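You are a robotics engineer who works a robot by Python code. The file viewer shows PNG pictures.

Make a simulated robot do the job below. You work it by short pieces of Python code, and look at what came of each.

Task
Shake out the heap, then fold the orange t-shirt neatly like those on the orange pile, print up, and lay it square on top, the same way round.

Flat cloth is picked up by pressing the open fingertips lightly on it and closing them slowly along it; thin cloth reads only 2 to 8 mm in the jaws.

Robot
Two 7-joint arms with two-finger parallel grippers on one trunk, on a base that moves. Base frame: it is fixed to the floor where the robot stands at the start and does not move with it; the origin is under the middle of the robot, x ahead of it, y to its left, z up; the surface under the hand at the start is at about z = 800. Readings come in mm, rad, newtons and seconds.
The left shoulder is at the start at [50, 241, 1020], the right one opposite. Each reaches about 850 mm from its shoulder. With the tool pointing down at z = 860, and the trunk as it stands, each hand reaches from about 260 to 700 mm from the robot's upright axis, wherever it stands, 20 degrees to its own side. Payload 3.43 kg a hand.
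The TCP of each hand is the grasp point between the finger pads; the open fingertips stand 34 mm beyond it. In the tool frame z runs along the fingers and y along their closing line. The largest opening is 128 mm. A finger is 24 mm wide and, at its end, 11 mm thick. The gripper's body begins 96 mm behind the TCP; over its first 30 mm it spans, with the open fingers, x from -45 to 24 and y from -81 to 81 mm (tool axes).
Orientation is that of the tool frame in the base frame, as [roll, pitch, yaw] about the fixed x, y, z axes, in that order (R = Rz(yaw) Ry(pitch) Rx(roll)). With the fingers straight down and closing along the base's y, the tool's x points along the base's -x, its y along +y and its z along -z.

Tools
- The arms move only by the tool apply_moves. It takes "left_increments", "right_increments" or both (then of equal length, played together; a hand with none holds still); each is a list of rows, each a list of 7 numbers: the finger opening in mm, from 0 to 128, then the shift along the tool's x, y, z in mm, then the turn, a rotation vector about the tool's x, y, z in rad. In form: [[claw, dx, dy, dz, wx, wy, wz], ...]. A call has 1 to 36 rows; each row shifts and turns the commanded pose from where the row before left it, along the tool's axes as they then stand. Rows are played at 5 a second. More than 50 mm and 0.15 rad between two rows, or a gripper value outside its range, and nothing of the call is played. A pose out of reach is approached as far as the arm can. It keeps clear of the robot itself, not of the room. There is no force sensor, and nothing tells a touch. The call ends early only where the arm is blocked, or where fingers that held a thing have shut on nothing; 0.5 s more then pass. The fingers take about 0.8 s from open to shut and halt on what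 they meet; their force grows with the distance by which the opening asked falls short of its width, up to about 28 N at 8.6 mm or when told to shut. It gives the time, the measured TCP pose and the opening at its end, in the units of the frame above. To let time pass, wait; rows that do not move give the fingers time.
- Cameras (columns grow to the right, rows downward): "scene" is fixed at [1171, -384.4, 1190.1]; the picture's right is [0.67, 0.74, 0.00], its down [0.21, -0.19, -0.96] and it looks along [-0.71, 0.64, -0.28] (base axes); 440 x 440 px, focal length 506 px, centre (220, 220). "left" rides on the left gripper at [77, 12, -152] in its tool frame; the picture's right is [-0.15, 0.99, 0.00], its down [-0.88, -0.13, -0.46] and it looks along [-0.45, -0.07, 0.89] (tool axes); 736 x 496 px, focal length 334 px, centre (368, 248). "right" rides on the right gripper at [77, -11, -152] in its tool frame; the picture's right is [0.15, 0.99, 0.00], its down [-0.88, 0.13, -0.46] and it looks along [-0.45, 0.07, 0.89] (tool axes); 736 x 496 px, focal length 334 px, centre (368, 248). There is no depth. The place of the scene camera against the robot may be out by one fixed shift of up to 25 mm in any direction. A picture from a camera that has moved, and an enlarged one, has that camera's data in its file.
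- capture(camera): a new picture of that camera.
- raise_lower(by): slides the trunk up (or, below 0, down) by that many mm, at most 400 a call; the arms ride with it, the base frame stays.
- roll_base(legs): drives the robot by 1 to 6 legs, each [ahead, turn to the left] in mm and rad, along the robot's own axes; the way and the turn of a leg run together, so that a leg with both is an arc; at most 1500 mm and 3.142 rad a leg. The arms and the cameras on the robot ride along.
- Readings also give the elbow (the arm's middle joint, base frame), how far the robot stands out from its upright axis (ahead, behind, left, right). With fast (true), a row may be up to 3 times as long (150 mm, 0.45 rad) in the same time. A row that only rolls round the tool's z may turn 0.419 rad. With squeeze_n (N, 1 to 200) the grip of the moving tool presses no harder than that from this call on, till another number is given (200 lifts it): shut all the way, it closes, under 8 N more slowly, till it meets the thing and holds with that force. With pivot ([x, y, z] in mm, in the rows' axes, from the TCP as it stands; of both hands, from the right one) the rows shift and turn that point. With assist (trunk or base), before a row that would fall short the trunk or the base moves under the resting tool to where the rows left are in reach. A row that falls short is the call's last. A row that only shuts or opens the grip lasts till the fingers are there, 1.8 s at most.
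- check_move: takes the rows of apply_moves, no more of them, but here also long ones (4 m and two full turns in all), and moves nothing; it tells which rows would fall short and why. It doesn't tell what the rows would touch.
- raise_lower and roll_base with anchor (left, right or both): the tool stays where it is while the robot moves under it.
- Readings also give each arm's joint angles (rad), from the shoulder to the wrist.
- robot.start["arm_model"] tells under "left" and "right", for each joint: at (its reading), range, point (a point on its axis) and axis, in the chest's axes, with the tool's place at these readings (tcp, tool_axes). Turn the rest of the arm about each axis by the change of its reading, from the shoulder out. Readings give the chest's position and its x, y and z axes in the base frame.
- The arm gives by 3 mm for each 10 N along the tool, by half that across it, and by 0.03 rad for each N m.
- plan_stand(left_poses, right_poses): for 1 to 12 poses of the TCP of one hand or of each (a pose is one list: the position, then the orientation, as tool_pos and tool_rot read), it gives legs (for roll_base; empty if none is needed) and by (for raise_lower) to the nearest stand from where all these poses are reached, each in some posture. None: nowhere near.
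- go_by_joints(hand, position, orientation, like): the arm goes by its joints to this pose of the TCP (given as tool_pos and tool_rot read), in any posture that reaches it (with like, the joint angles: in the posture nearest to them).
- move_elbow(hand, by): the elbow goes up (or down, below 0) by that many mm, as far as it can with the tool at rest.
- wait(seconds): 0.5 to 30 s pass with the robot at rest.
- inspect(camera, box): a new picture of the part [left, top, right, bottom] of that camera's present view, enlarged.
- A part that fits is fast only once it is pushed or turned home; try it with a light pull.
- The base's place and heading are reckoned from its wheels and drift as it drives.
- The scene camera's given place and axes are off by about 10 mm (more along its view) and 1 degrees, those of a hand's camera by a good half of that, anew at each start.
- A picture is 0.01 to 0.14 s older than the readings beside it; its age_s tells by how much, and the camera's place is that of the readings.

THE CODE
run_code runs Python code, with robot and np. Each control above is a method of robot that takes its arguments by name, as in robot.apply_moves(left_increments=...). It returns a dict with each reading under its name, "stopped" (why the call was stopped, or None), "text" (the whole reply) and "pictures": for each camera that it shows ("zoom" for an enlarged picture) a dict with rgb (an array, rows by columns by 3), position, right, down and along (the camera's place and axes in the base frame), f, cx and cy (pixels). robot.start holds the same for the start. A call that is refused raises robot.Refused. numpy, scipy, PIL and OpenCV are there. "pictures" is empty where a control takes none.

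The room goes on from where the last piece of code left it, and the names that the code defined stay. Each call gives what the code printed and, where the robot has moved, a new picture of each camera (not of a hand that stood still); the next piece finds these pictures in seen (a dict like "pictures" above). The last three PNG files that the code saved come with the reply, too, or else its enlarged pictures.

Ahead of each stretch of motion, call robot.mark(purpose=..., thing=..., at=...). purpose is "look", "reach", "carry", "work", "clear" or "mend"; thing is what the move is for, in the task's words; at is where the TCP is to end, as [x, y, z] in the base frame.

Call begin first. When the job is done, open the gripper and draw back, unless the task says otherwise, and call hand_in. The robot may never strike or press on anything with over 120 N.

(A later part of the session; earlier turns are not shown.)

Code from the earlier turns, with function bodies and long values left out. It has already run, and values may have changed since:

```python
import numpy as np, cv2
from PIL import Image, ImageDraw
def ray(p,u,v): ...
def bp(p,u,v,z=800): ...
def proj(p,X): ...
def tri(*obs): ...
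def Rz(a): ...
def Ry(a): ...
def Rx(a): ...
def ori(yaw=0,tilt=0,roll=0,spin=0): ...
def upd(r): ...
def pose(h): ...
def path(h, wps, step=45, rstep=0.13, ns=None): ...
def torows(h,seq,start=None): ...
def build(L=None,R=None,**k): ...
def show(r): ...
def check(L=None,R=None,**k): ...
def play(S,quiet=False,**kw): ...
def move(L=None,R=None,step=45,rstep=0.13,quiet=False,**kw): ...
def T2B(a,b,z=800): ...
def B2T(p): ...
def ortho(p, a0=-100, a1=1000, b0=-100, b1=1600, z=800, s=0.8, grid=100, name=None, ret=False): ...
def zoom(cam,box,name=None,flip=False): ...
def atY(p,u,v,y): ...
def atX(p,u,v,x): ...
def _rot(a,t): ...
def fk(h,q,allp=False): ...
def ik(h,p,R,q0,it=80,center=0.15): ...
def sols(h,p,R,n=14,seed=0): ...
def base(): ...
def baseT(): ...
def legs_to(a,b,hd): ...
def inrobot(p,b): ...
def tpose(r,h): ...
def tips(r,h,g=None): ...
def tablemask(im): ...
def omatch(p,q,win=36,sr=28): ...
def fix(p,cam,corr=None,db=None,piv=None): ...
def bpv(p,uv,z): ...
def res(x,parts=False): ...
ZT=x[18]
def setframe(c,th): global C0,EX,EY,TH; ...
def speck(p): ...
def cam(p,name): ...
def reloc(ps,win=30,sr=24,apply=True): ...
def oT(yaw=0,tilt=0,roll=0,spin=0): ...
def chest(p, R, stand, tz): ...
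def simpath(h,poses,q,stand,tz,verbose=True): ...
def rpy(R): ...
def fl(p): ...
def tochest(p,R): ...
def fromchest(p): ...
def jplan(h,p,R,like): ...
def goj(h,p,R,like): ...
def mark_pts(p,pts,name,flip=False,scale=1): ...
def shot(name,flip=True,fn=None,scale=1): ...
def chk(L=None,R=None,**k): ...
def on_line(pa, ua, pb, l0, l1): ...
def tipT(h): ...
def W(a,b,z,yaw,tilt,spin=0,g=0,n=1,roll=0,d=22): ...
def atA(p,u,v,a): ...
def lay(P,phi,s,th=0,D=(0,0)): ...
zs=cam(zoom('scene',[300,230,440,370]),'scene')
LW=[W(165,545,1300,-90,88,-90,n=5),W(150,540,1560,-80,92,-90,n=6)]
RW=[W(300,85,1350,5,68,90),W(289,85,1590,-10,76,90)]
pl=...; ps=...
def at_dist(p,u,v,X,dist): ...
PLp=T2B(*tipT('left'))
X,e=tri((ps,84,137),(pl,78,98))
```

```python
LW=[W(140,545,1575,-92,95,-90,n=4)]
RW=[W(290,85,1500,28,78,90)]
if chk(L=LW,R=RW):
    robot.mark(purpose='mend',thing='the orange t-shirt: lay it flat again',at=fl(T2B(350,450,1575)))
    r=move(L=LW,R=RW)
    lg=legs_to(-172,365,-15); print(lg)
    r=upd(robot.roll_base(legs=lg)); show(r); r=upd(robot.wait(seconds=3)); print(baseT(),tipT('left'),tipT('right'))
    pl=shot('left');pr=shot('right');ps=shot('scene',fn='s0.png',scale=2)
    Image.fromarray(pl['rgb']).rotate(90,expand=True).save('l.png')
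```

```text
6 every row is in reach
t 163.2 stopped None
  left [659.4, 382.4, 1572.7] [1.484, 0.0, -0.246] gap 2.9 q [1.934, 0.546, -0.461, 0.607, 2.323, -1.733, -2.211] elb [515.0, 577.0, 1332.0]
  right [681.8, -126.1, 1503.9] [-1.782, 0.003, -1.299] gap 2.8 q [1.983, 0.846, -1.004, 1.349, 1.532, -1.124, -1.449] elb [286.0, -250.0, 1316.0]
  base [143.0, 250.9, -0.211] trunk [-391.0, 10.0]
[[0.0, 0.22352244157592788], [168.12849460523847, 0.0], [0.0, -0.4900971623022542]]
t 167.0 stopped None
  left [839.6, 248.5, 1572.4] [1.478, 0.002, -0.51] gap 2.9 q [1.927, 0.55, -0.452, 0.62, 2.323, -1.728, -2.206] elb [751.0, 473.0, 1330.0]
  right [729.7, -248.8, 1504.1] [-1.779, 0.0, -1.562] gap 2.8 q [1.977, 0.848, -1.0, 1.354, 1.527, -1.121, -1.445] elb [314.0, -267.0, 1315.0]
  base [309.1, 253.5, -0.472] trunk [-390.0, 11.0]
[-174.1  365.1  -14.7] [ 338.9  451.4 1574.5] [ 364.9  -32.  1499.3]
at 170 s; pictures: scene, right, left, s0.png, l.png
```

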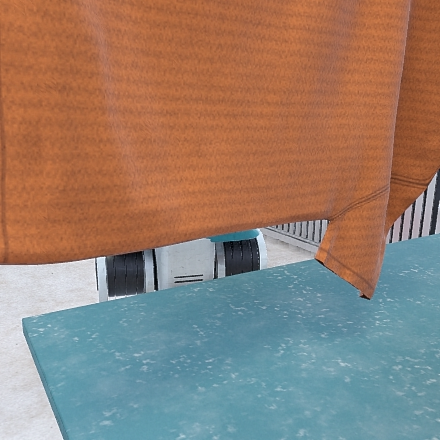

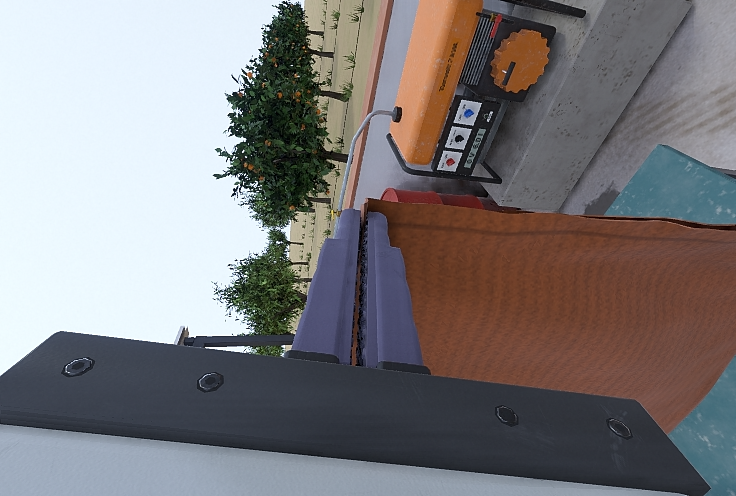

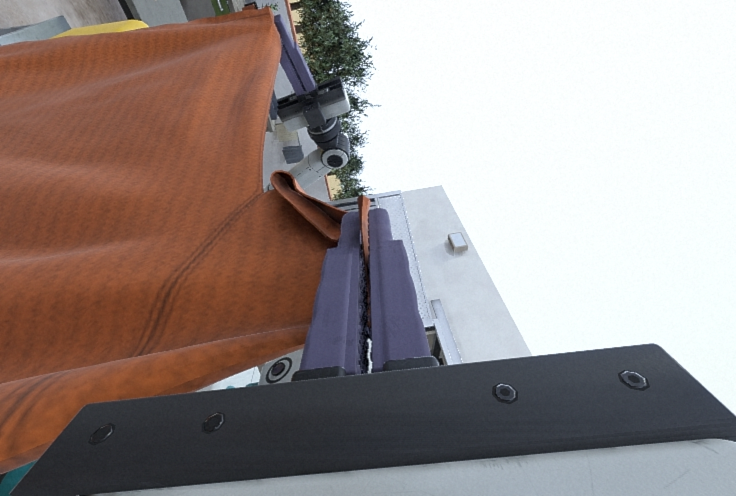

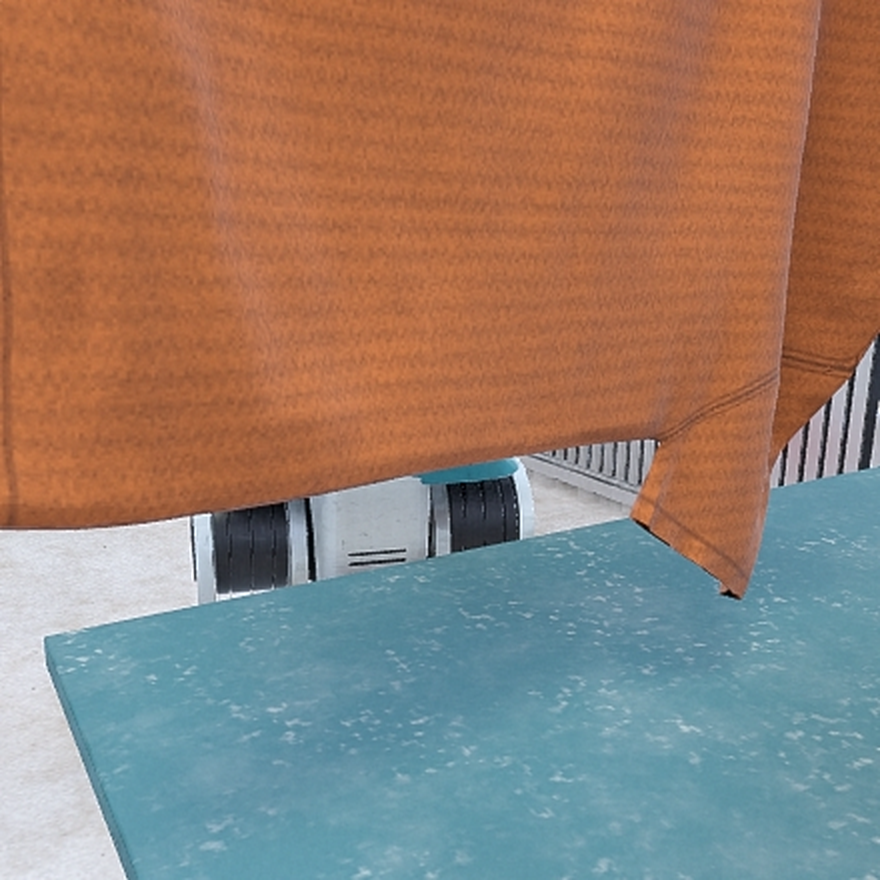

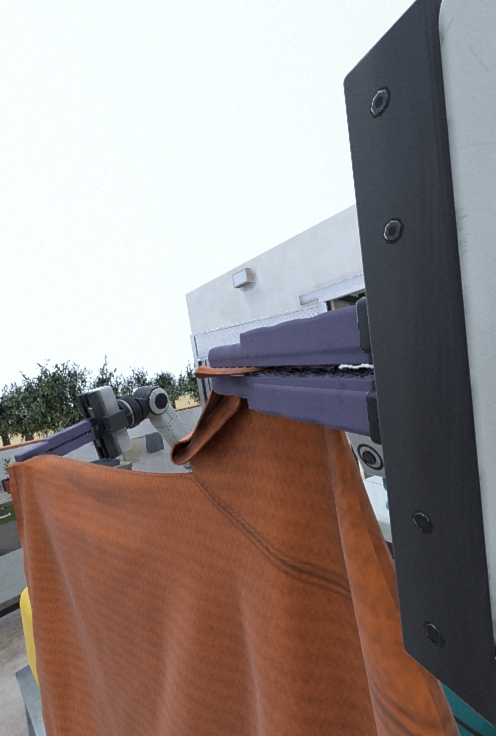

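```python
print(atA(ps,367,299,350))
off=np.array([38,-481,-60])
ok=None
for y0,tl in ((-85,108),(-80,108),(-76,106),(-72,104),(-68,102)):
    P=[(528,505,1540,y0,tl,6),(528,505,1520,y0,tl,2),(490,503,1486,y0-5,tl-2,2),(440,500,1440,y0-14,100,2),(350,492,1350,-104,94,5),(290,488,1292,-108,90,3)]
    LW=[W(*p[:5],-90,n=p[5]) for p in P]; RW=[W(*(np.array(p[:3])+off),14,t,90) for p,t in zip(P,(84,84,82,80,74,70))]
    print(y0)
    if chk(L=LW,R=RW): ok=y0; break
if ok:
    robot.mark(purpose='mend',thing='the orange t-shirt: lay it flat again',at=fl(LW[-1][0]))
    r=move(L=LW[:2],R=RW[:2],quiet=True); r=upd(robot.wait(seconds=2))
    pl=shot('left'); Image.fromarray(pl['rgb']).rotate(90,expand=True).save('l0.png')
    r=move(L=LW[2:],R=RW[2:])
    pl=shot('left');pr=shot('right');ps=shot('scene',fn='s0.png',scale=2)
    Image.fromarray(pl['rgb']).rotate(90,expand=True).save('l.png')
```

```text
[350.  391.6 891.3]
-85
20 left hand would fall short: row 3, 4, 5, 6 (row 3: joint 4 at its end (1 is at the shoulder); short by 12.0 mm and 0.017 rad; another posture of the arm reaches the last pose; with assist the robot looks for a place from which the rows are in reach)
-80
20 left hand would fall short: row 5, 6 (row 5: the arm is stretched; short by 23.0 mm and 0.052 rad; another posture of the arm reaches the last pose; with assist the robot looks for a place from which the rows are in reach)
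-76
20 every row is in reach
t 180.1 stopped None
  left [799.2, 294.0, 1292.3] [1.564, -0.002, -0.529] gap 2.9 q [0.798, 0.894, -0.049, 1.546, 2.506, -1.593, -2.4] elb [709.0, 592.0, 1096.0]
  right [702.3, -203.9, 1239.1] [-1.915, 0.002, -1.543] gap 2.8 q [1.485, 1.26, -1.122, 2.07, 1.271, -0.749, -1.108] elb [208.0, -290.0, 1217.0]
  base [309.1, 253.5, -0.472] trunk [-390.0, 11.0]
at 180 s; pictures: scene, right, left, l0.png, s0.png, l.png
```

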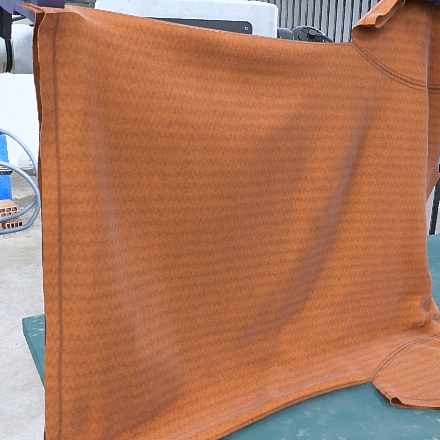

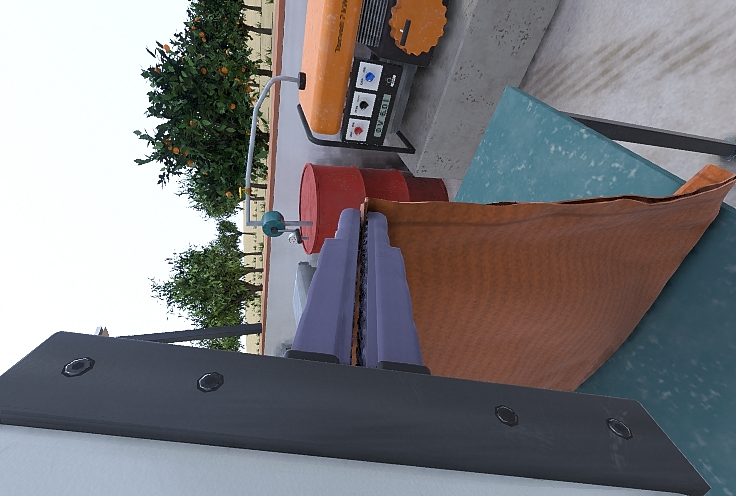

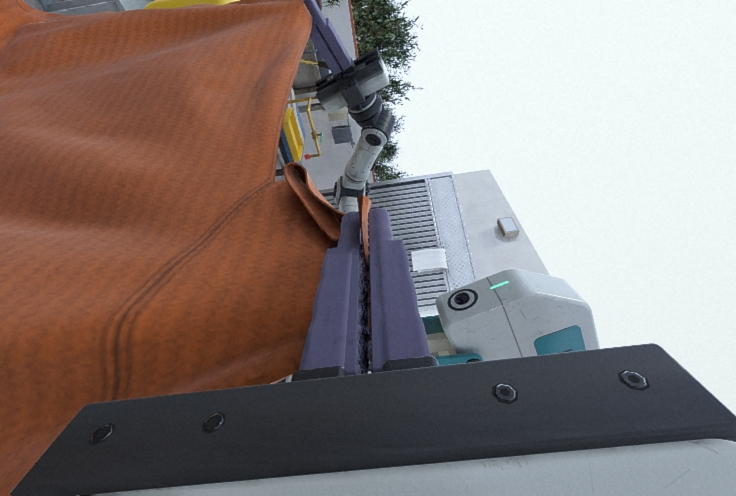

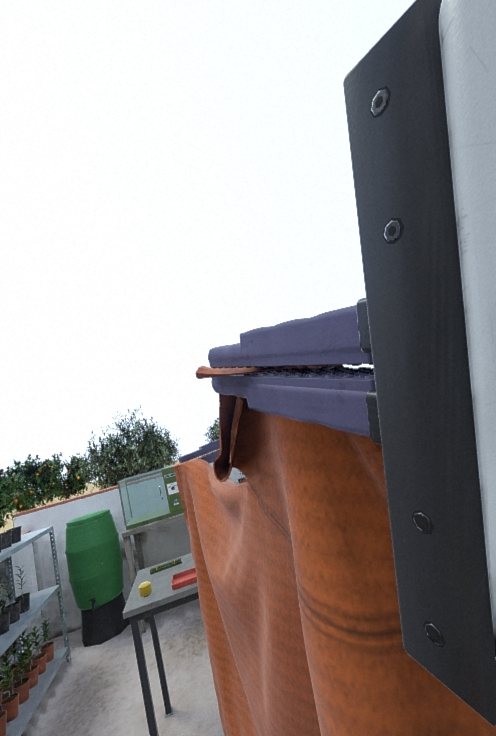

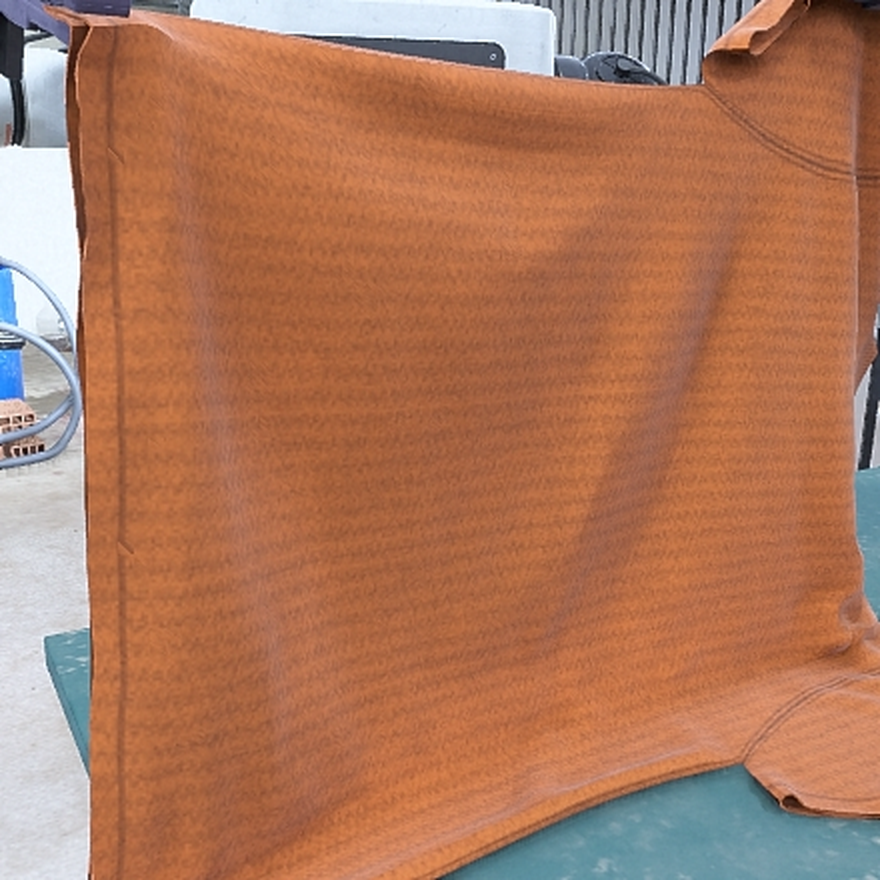

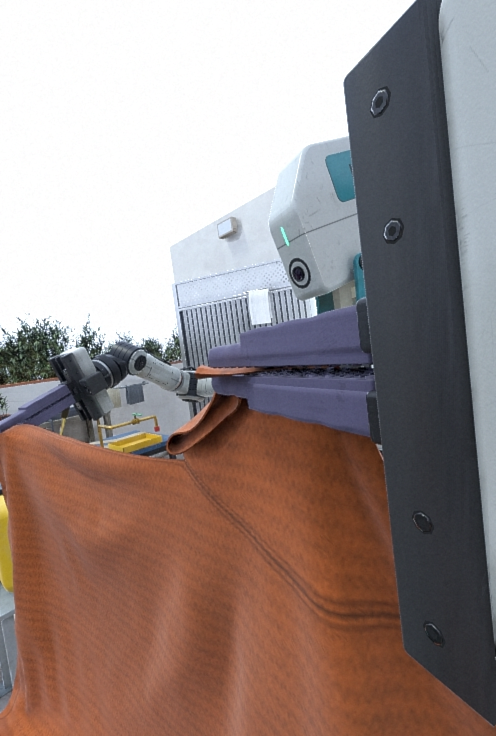

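```python
zs=cam(zoom('scene',[340,260,440,360]),'scene'); Image.fromarray(zs['rgb']).resize((880,880),Image.LANCZOS).save('z1.png')
zs=cam(zoom('scene',[300,90,440,230]),'scene'); Image.fromarray(zs['rgb']).resize((660,660),Image.LANCZOS).save('z2.png')
print('armpit',B2T(bp(ps,372,382,805)),'seam',B2T(bp(ps,218,439,805)),'hem corner',B2T(bp(pr,710,166,803)),B2T(bp(pr,735,175,803)),'buckle',B2T(bp(ps,425,305,825)))
print(tipT('left'),tipT('right'))
```

```text
armpit [402.7 358.7 805. ] seam [401.4 135.1 805. ] hem corner [404.7 -30.3 803. ] [380.2 -33.  803. ] buckle [307.4 570.3 825. ]
[ 289.2  488.6 1292.4] [ 328.     7.5 1231.7]
at 182 s; pictures: z1.png, z2.png
```

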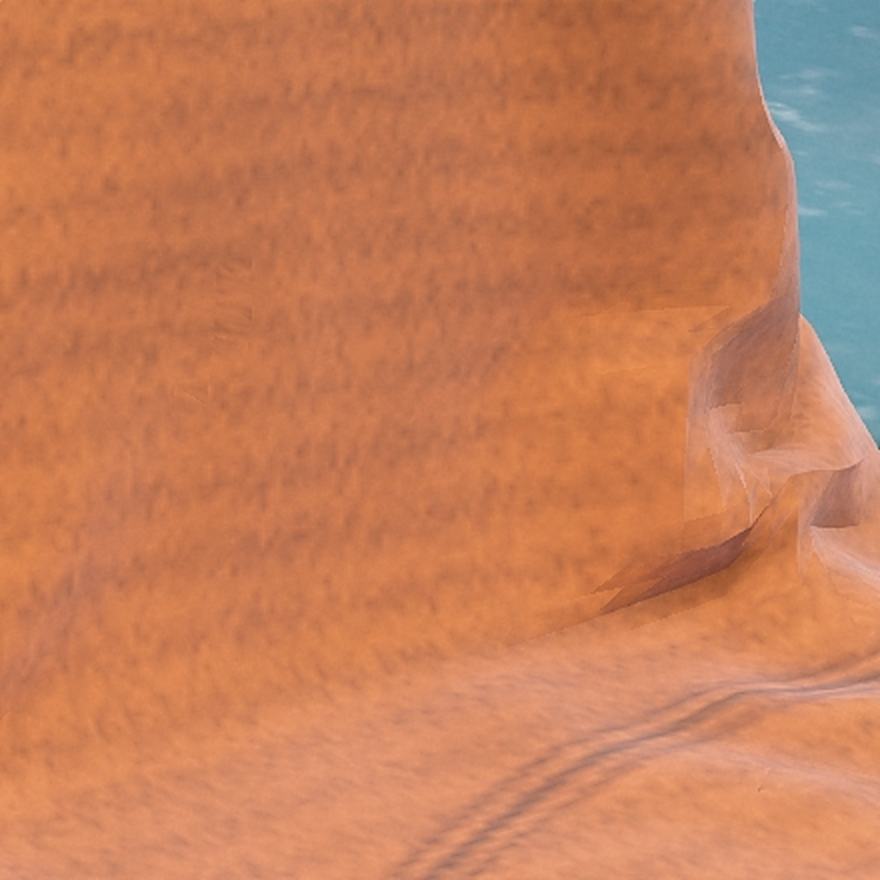

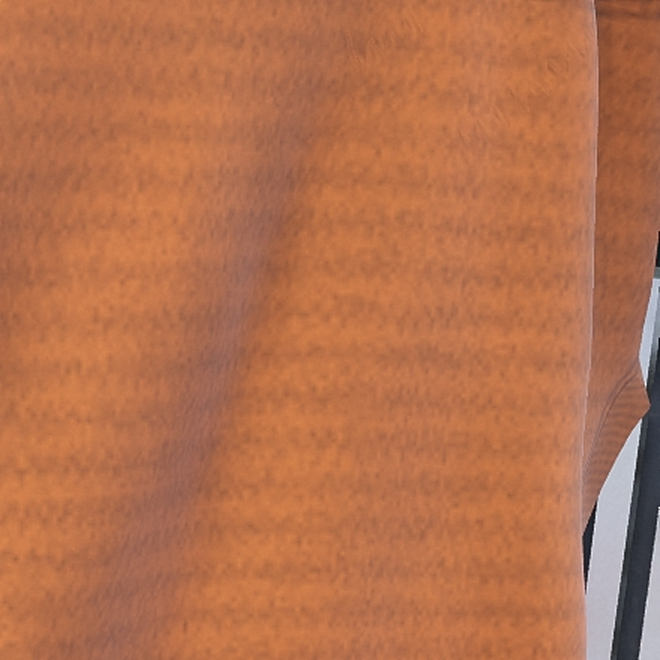

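```python
robot.mark(purpose='work',thing='the orange t-shirt: lay it flat, print down',at=fl(T2B(90,475,1085)))
r=upd(robot.roll_base(legs=[[-125.,0.]],anchor='both')); show(r); print(baseT(),tipT('left'),tipT('right'))
LW=[W(190,484,1192,-112,88,-90,n=4),W(80,474,1085,-112,84,-90,n=4)]
RW=[W(238,4,1142,8,64,90),W(135,0,1042,0,58,90)]
if not r['stopped'] and chk(L=LW,R=RW):
    r=move(L=LW,R=RW)
    pl=shot('left');pr=shot('right');ps=shot('scene',fn='s0.png',scale=2)
    zs=cam(zoom('scene',[290,220,440,370]),'scene'); Image.fromarray(zs['rgb']).resize((880,880),Image.LANCZOS).save('z1.png')
    ortho(ps,0,600,-60,760,z=806,s=1.3,grid=50,name='o1.png')
```

```text
t 185.6 stopped None
  left [798.5, 294.1, 1292.3] [1.564, -0.002, -0.529] gap 2.9 q [1.265, 0.635, -0.311, 0.853, 2.276, -1.82, -2.62] elb [652.0, 552.0, 1161.0]
  right [702.6, -203.5, 1239.0] [-1.916, 0.002, -1.541] gap 2.8 q [1.513, 0.93, -1.168, 1.546, 1.386, -0.709, -1.429] elb [199.0, -226.0, 1215.0]
  base [194.7, 313.2, -0.474] trunk [-390.0, 11.0]
[-298.6  398.9  -14.8] [ 288.5  488.6 1292.4] [ 328.2    7.9 1231.6]
8 every row is in reach
t 187.9 stopped None
  left [592.4, 323.7, 1087.4] [1.672, -0.002, -0.597] gap 2.9 q [0.133, 0.777, 0.079, 1.89, 2.293, -1.553, -2.728] elb [493.0, 678.0, 1004.0]
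  right [513.7, -165.1, 1053.5] [-2.129, -0.002, -1.785] gap 2.8 q [1.133, 1.461, -1.274, 2.33, 0.653, -0.75, -0.586] elb [34.0, -218.0, 1202.0]
  base [194.6, 313.2, -0.474] trunk [-390.0, 11.0]
at 189 s; pictures: scene, right, left, s0.png, z1.png, o1.png
```

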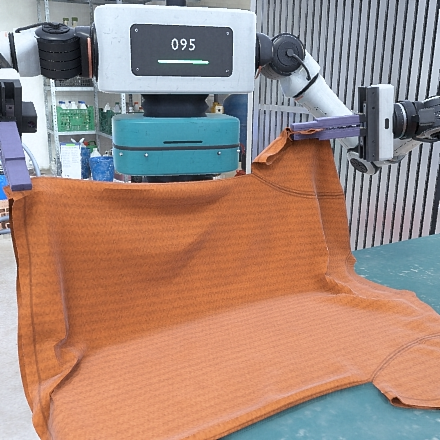

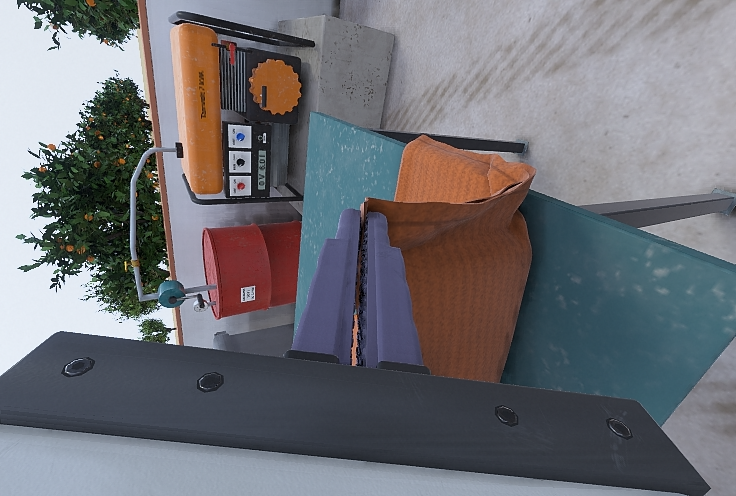

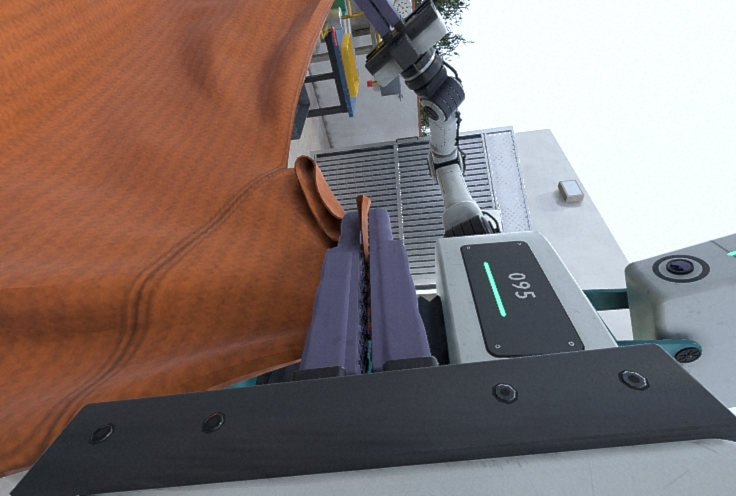

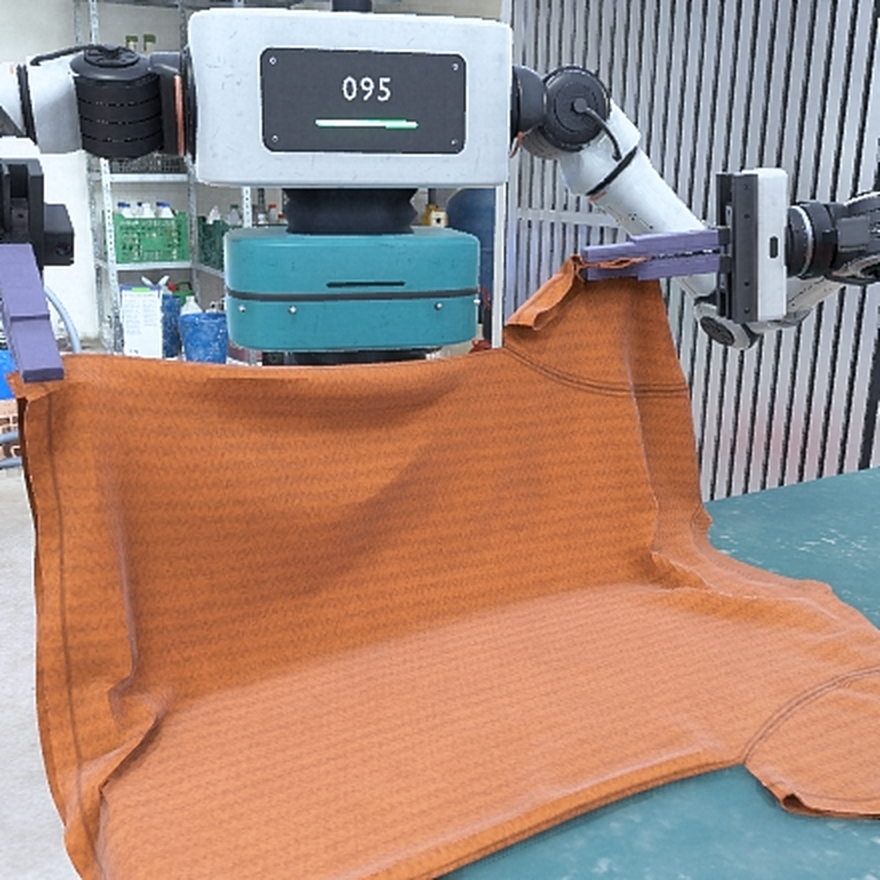

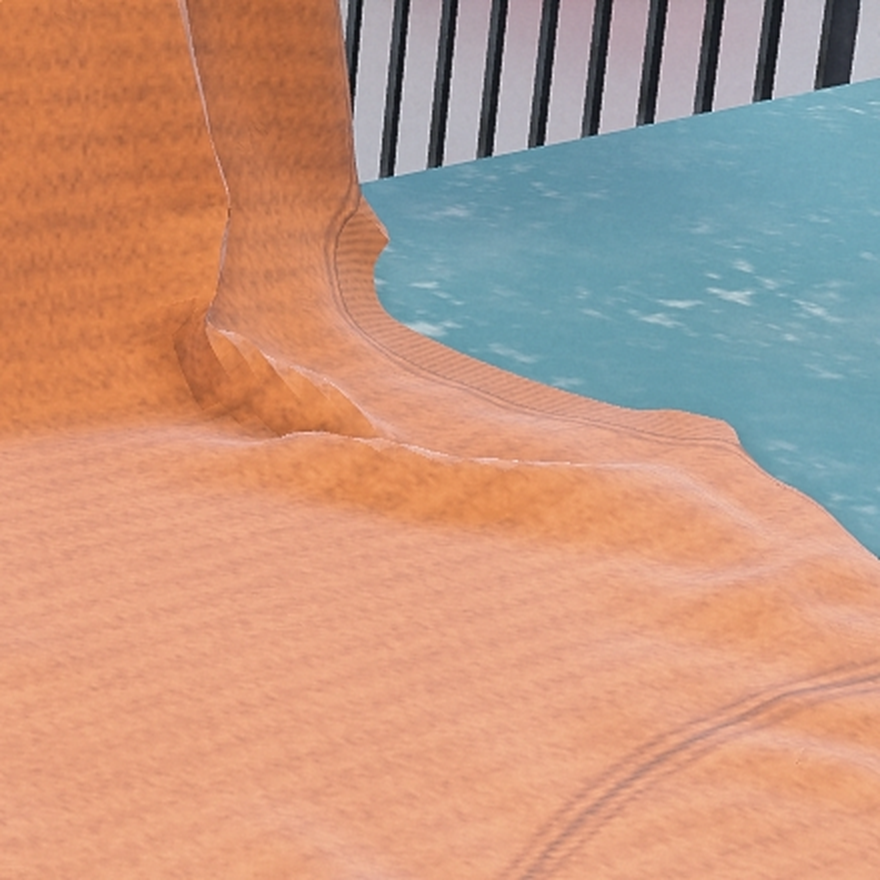

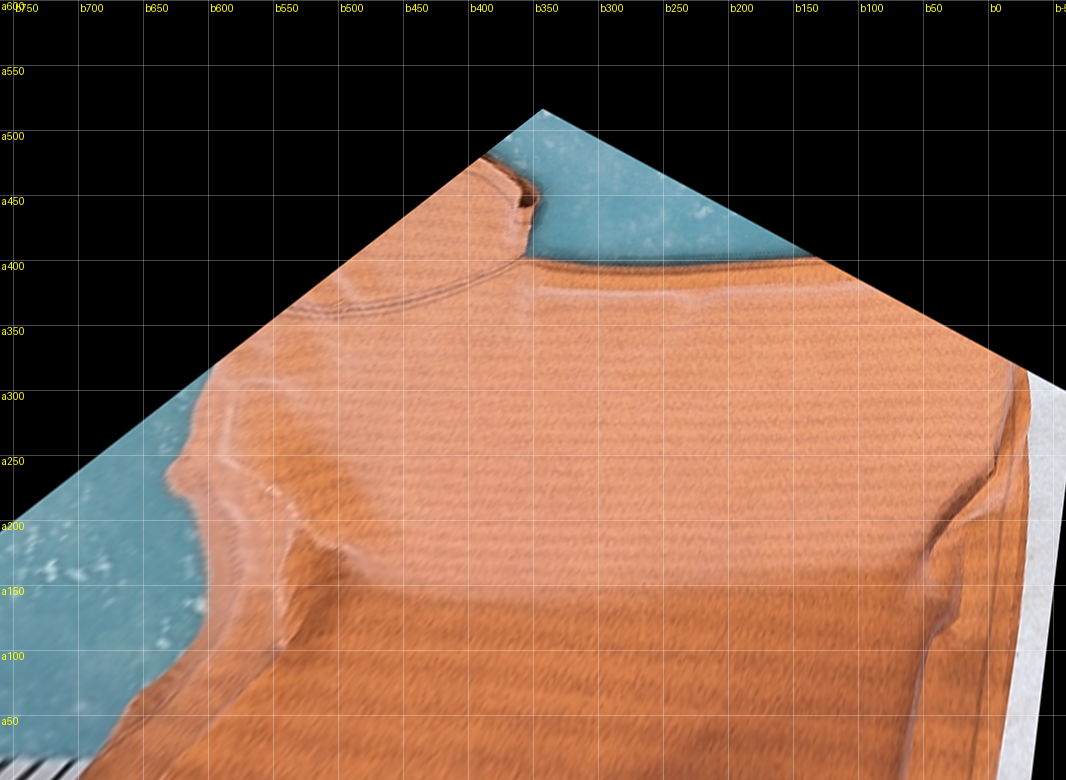

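```python
LW=[W(30,482,1030,-110,78,-88,n=3),W(-12,480,985,-108,74,-85,n=2)]
RW=[W(70,-12,968,0,40,90),W(-8,-16,880,0,28,90)]
if chk(L=LW,R=RW):
    robot.mark(purpose='work',thing='the orange t-shirt: lay it flat, print down',at=fl(LW[-1][0]))
    r=move(L=LW,R=RW)
    ps=shot('scene',fn='s0.png',scale=2)
    ortho(ps,0,600,-60,760,z=806,s=1.3,grid=50,name='o1.png')
```

```text
6 every row is in reach
t 190.8 stopped None
  left [502.8, 349.8, 991.7] [1.861, 0.085, -0.508] gap 2.9 q [-0.405, 0.754, 0.267, 2.19, 2.061, -1.454, -2.787] elb [387.0, 730.0, 1008.0]
  right [379.7, -151.6, 899.7] [-2.656, 0.003, -1.789] gap 2.8 q [0.951, 1.583, -1.419, 2.344, 0.901, -0.845, -0.834] elb [-0.0, -206.0, 1213.0]
  base [194.6, 313.2, -0.474] trunk [-390.0, 11.0]
at 191 s; pictures: scene, right, left, s0.png, o1.png
```

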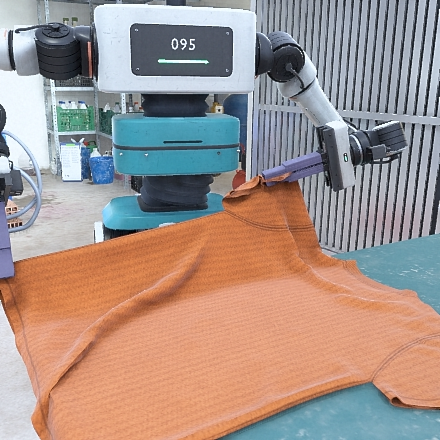

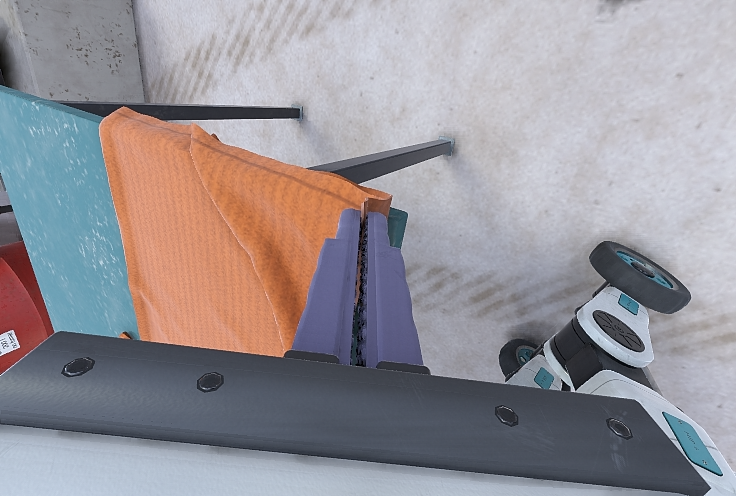

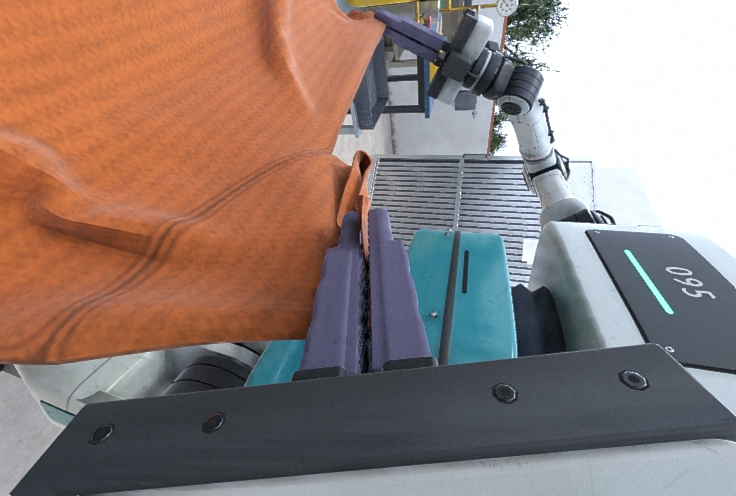

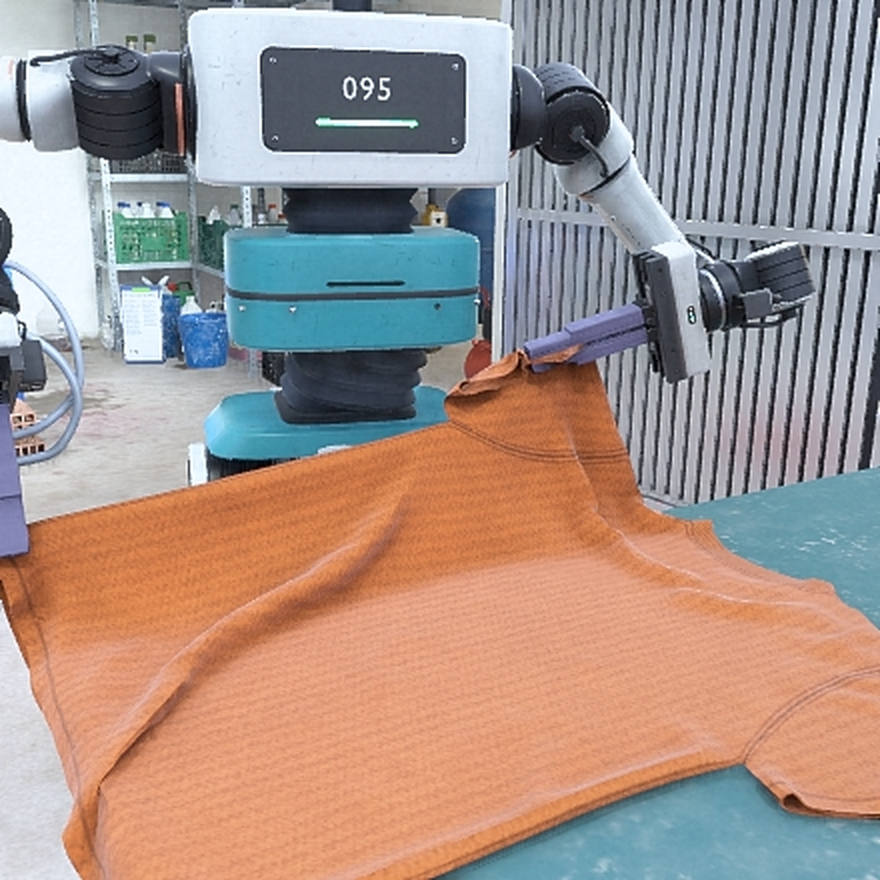

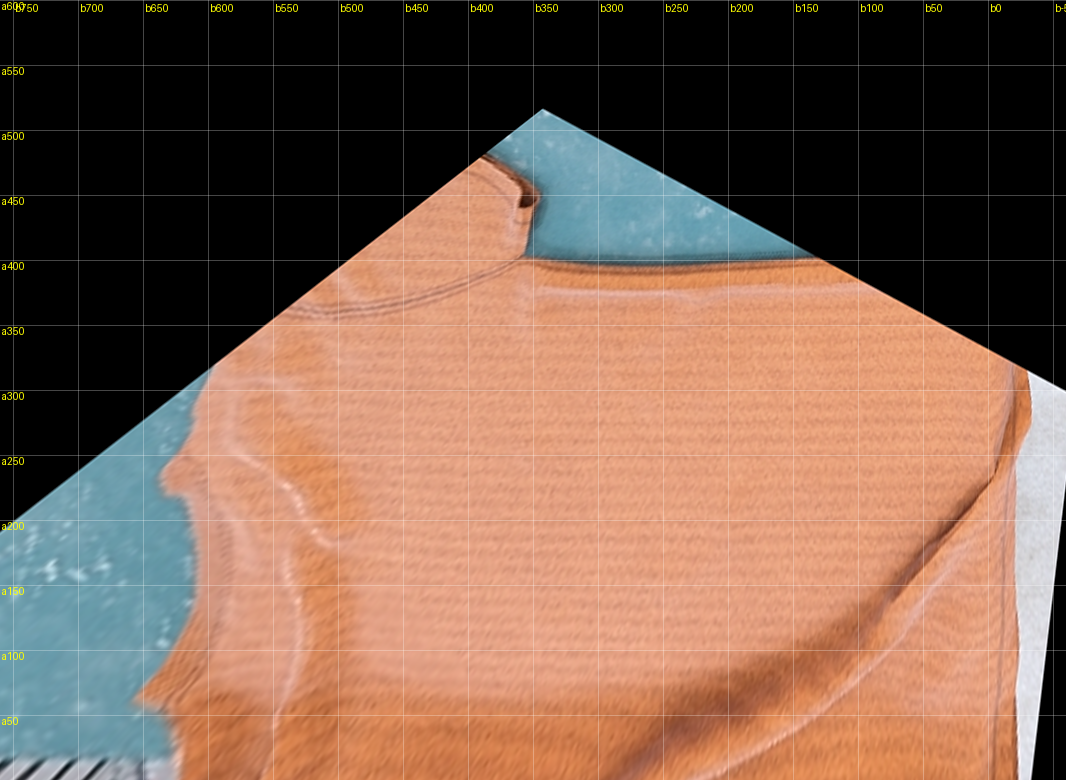

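```python
LW=[W(-22,458,975,-108,72,-85,n=3)]
RW=[W(-38,-30,858,0,28,90)]
if chk(L=LW,R=RW):
    robot.mark(purpose='work',thing='the orange t-shirt: smooth it flat',at=fl(RW[-1][0]))
    r=move(L=LW,R=RW)
    ps=shot('scene',fn='s0.png',scale=2)
    ortho(ps,0,600,-60,760,z=806,s=1.3,grid=50,name='o1.png')
```

```text
3 every row is in reach
t 192.0 stopped None
  left [488.2, 330.1, 981.7] [1.878, 0.08, -0.506] gap 2.9 q [-0.393, 0.73, 0.188, 2.236, 1.977, -1.4, -2.765] elb [384.0, 724.0, 1001.0]
  right [346.8, -159.4, 877.4] [-2.646, 0.0, -1.789] gap 2.8 q [0.878, 1.672, -1.491, 2.346, 0.789, -0.696, -0.815] elb [-20.0, -195.0, 1228.0]
  base [194.6, 313.2, -0.474] trunk [-390.0, 11.0]
at 192 s; pictures: scene, right, left, s0.png, o1.png
```

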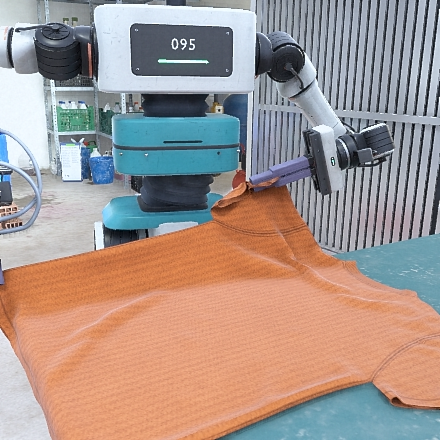

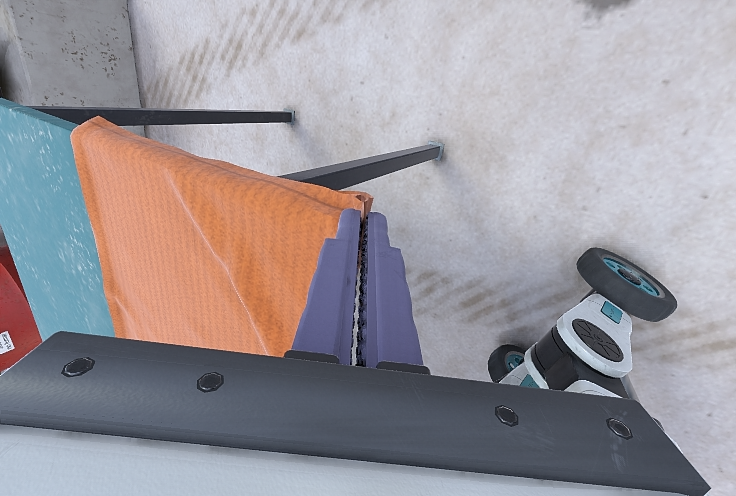

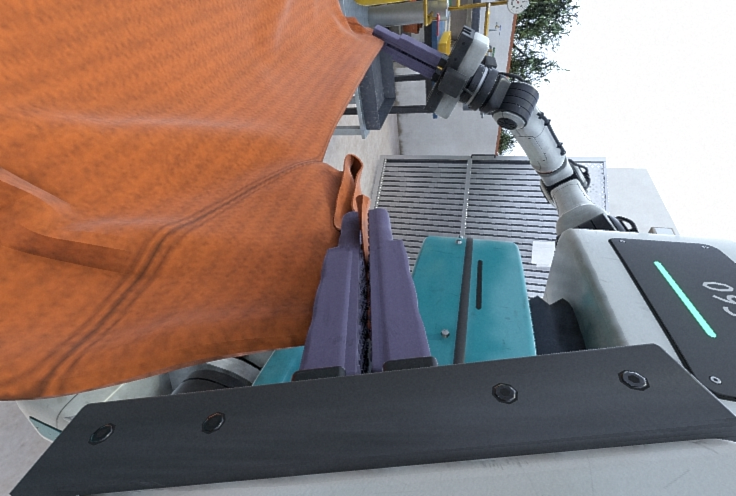

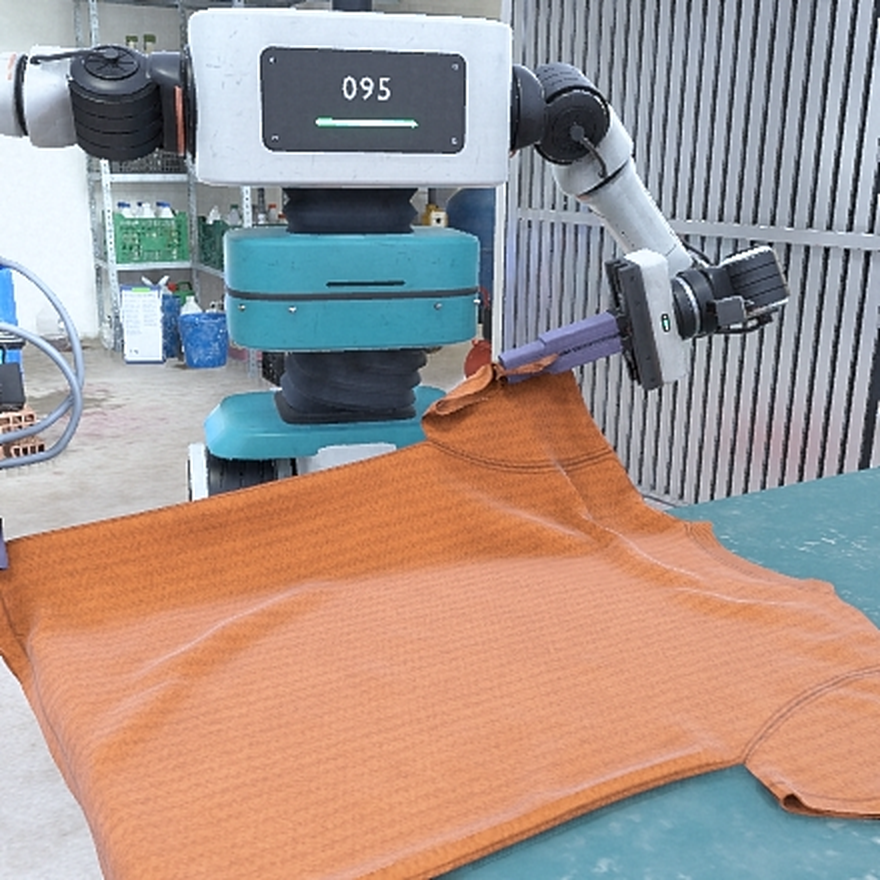

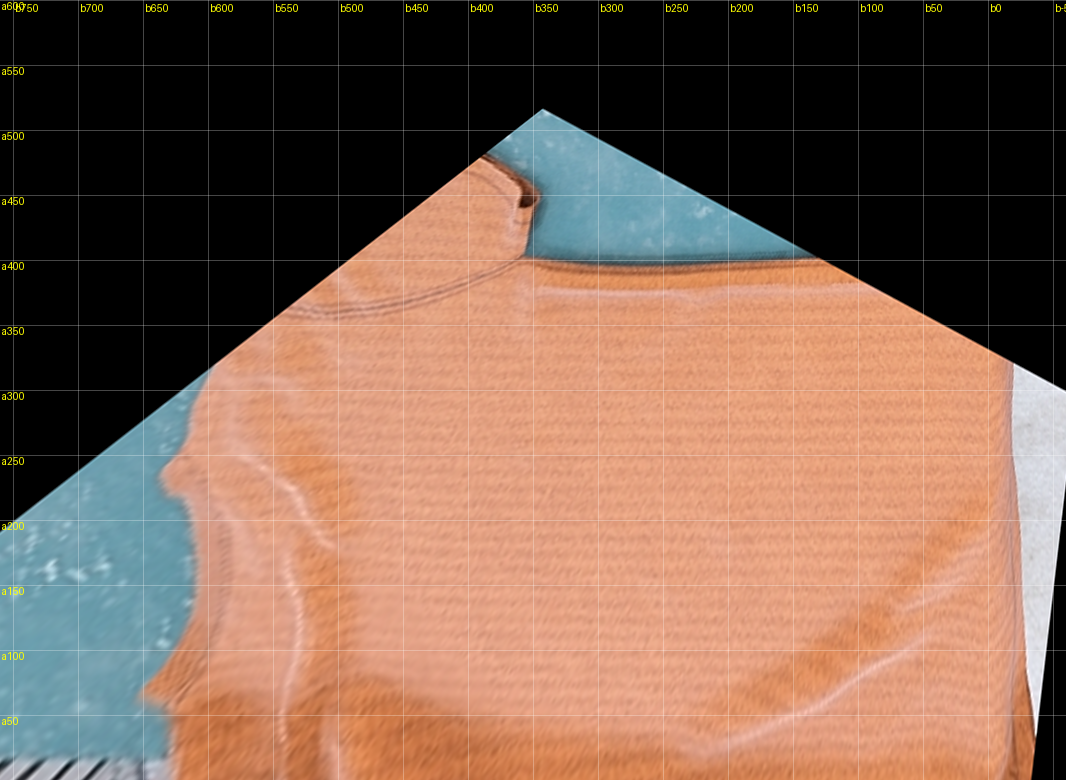

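```python
LW=[W(30,458,966,-108,68,-80,n=3),W(110,457,905,-108,60,-78,n=4),W(188,456,838,-108,52,-75,n=4)]
RW=[W(28,-27,878,0,8,90),W(72,-26,852,0,-10,90),W(104,-26,824,0,-24,90)]
if chk(L=LW,R=RW):
    robot.mark(purpose='work',thing='the orange t-shirt: fold its near side in',at=fl(LW[-1][0]))
    r=move(L=LW,R=RW)
    ps=shot('scene',fn='s0.png',scale=2)
    ortho(ps,0,600,-60,760,z=812,s=1.3,grid=50,name='o1.png')
```

```text
11 every row is in reach
t 196.4 stopped None
  left [691.3, 280.6, 851.0] [2.253, 0.209, -0.363] gap 2.9 q [0.415, 0.648, -0.363, 1.398, 1.62, -1.508, -2.758] elb [538.0, 613.0, 996.0]
  right [506.3, -189.4, 843.0] [2.719, -0.007, -1.787] gap 2.8 q [1.246, 0.473, -1.464, 0.829, 1.422, -1.765, -1.466] elb [313.0, -157.0, 1129.0]
  base [194.6, 313.2, -0.474] trunk [-390.0, 11.0]
at 196 s; pictures: scene, right, left, s0.png, o1.png
```

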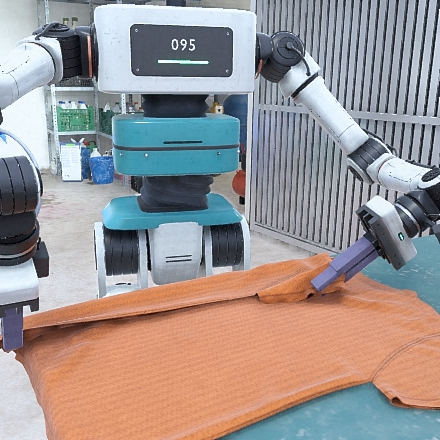

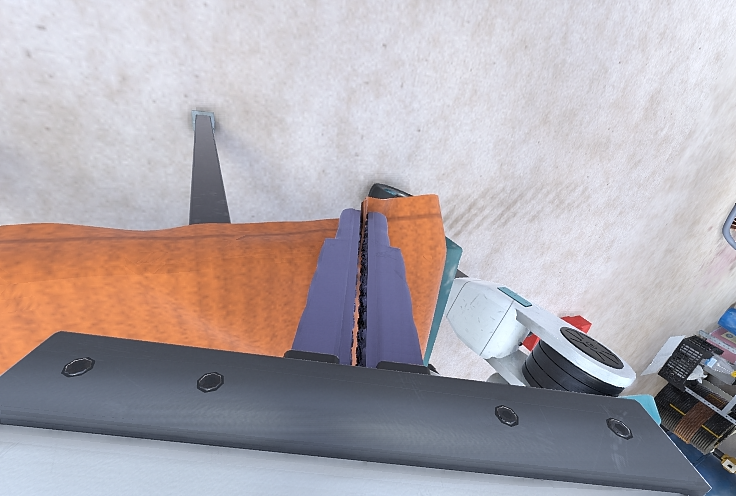

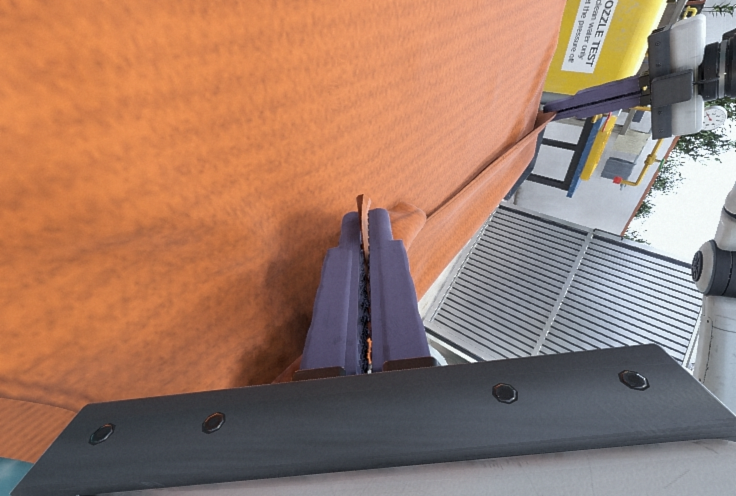

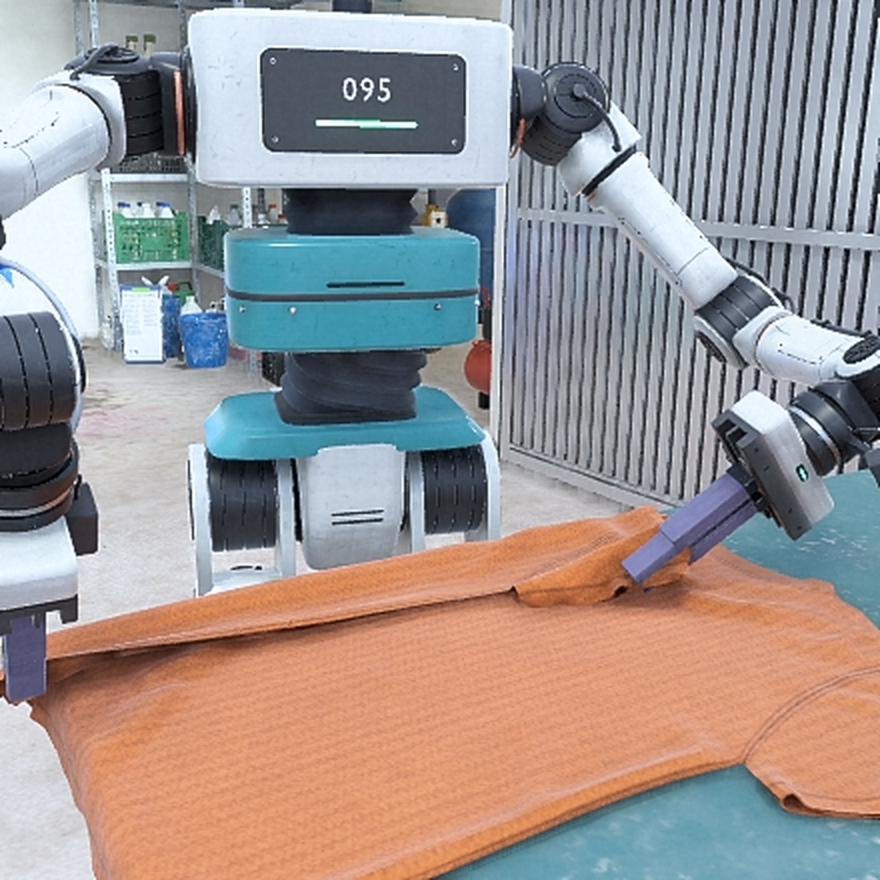

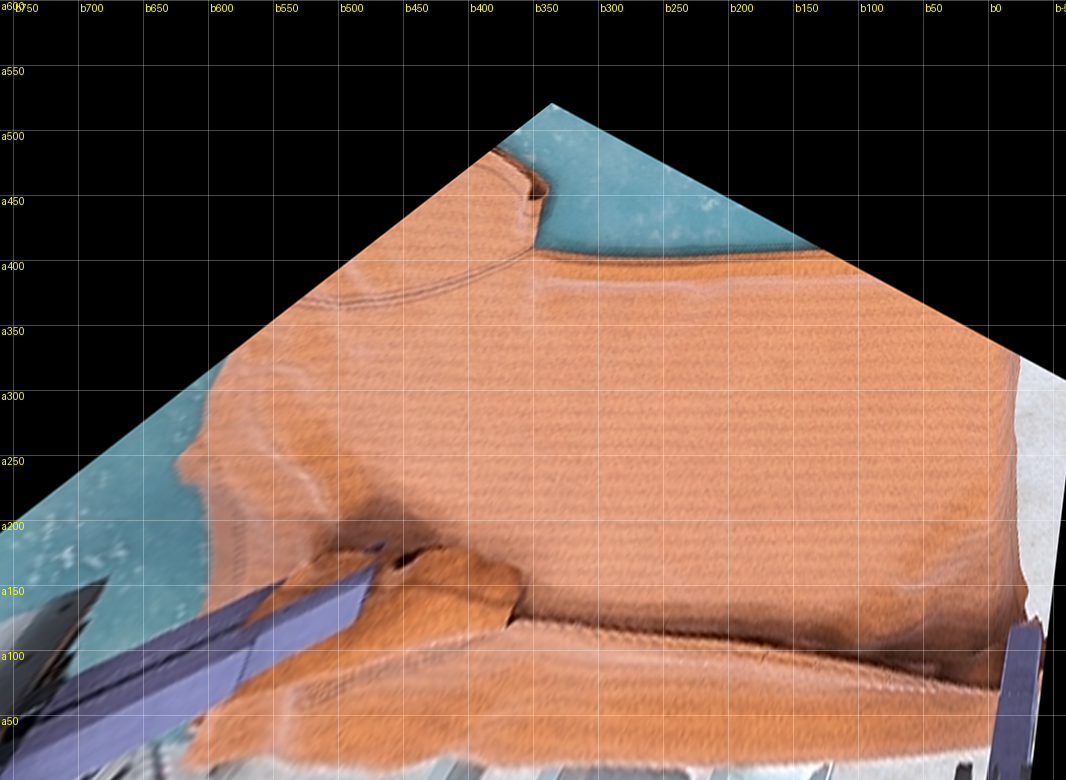

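```python
pl=shot('left');pr=shot('right')
zs=cam(zoom('scene',[240,220,390,370]),'scene'); Image.fromarray(zs['rgb']).resize((880,880),Image.LANCZOS).save('z1.png')
zr=cam(zoom('right',[330,170,510,370],'z2.png'),'right')
for z in (800,810): print(z,[B2T(bp(pr,*uv,z)) for uv in ((440,195),(446,240),(424,360))],B2T(bp(pr,461,248,ZT)))
X,e=tri((ps,257,294),(pl,426,216)); print('armpit',B2T(X),e)
for z in (815,825): print(z,[B2T(bp(ps,*uv,z)) for uv in ((24,317),(100,298),(200,278),(250,267),(326,253))])
```

```text
800 [array([ 40.1, -44.4, 800. ]), array([ 24.2,  -9.7, 800. ]), array([ 11. , 113.5, 800. ])] [  6.7  -1.6 799.3]
810 [array([ 48.1, -47.7, 810. ]), array([ 33.2, -15. , 810. ]), array([ 20.7, 101.3, 810. ])] [  6.7  -1.6 799.3]
armpit [136.1 358.4 820.7] [0.7, 0.7]
815 [array([ 31.7,  -1.8, 815. ]), array([ 17.9, 121.4, 815. ]), array([ 17.6, 310.3, 815. ]), array([ 12.8, 423.5, 815. ]), array([ 18., 613., 815.])]
825 [array([ 52.8,  -4.2, 825. ]), array([ 39.4, 115.6, 825. ]), array([ 39.1, 299.3, 825. ]), array([ 34.4, 409.3, 825. ]), array([ 39.5, 593.6, 825. ])]
at 196 s; pictures: z1.png, z2.png
```

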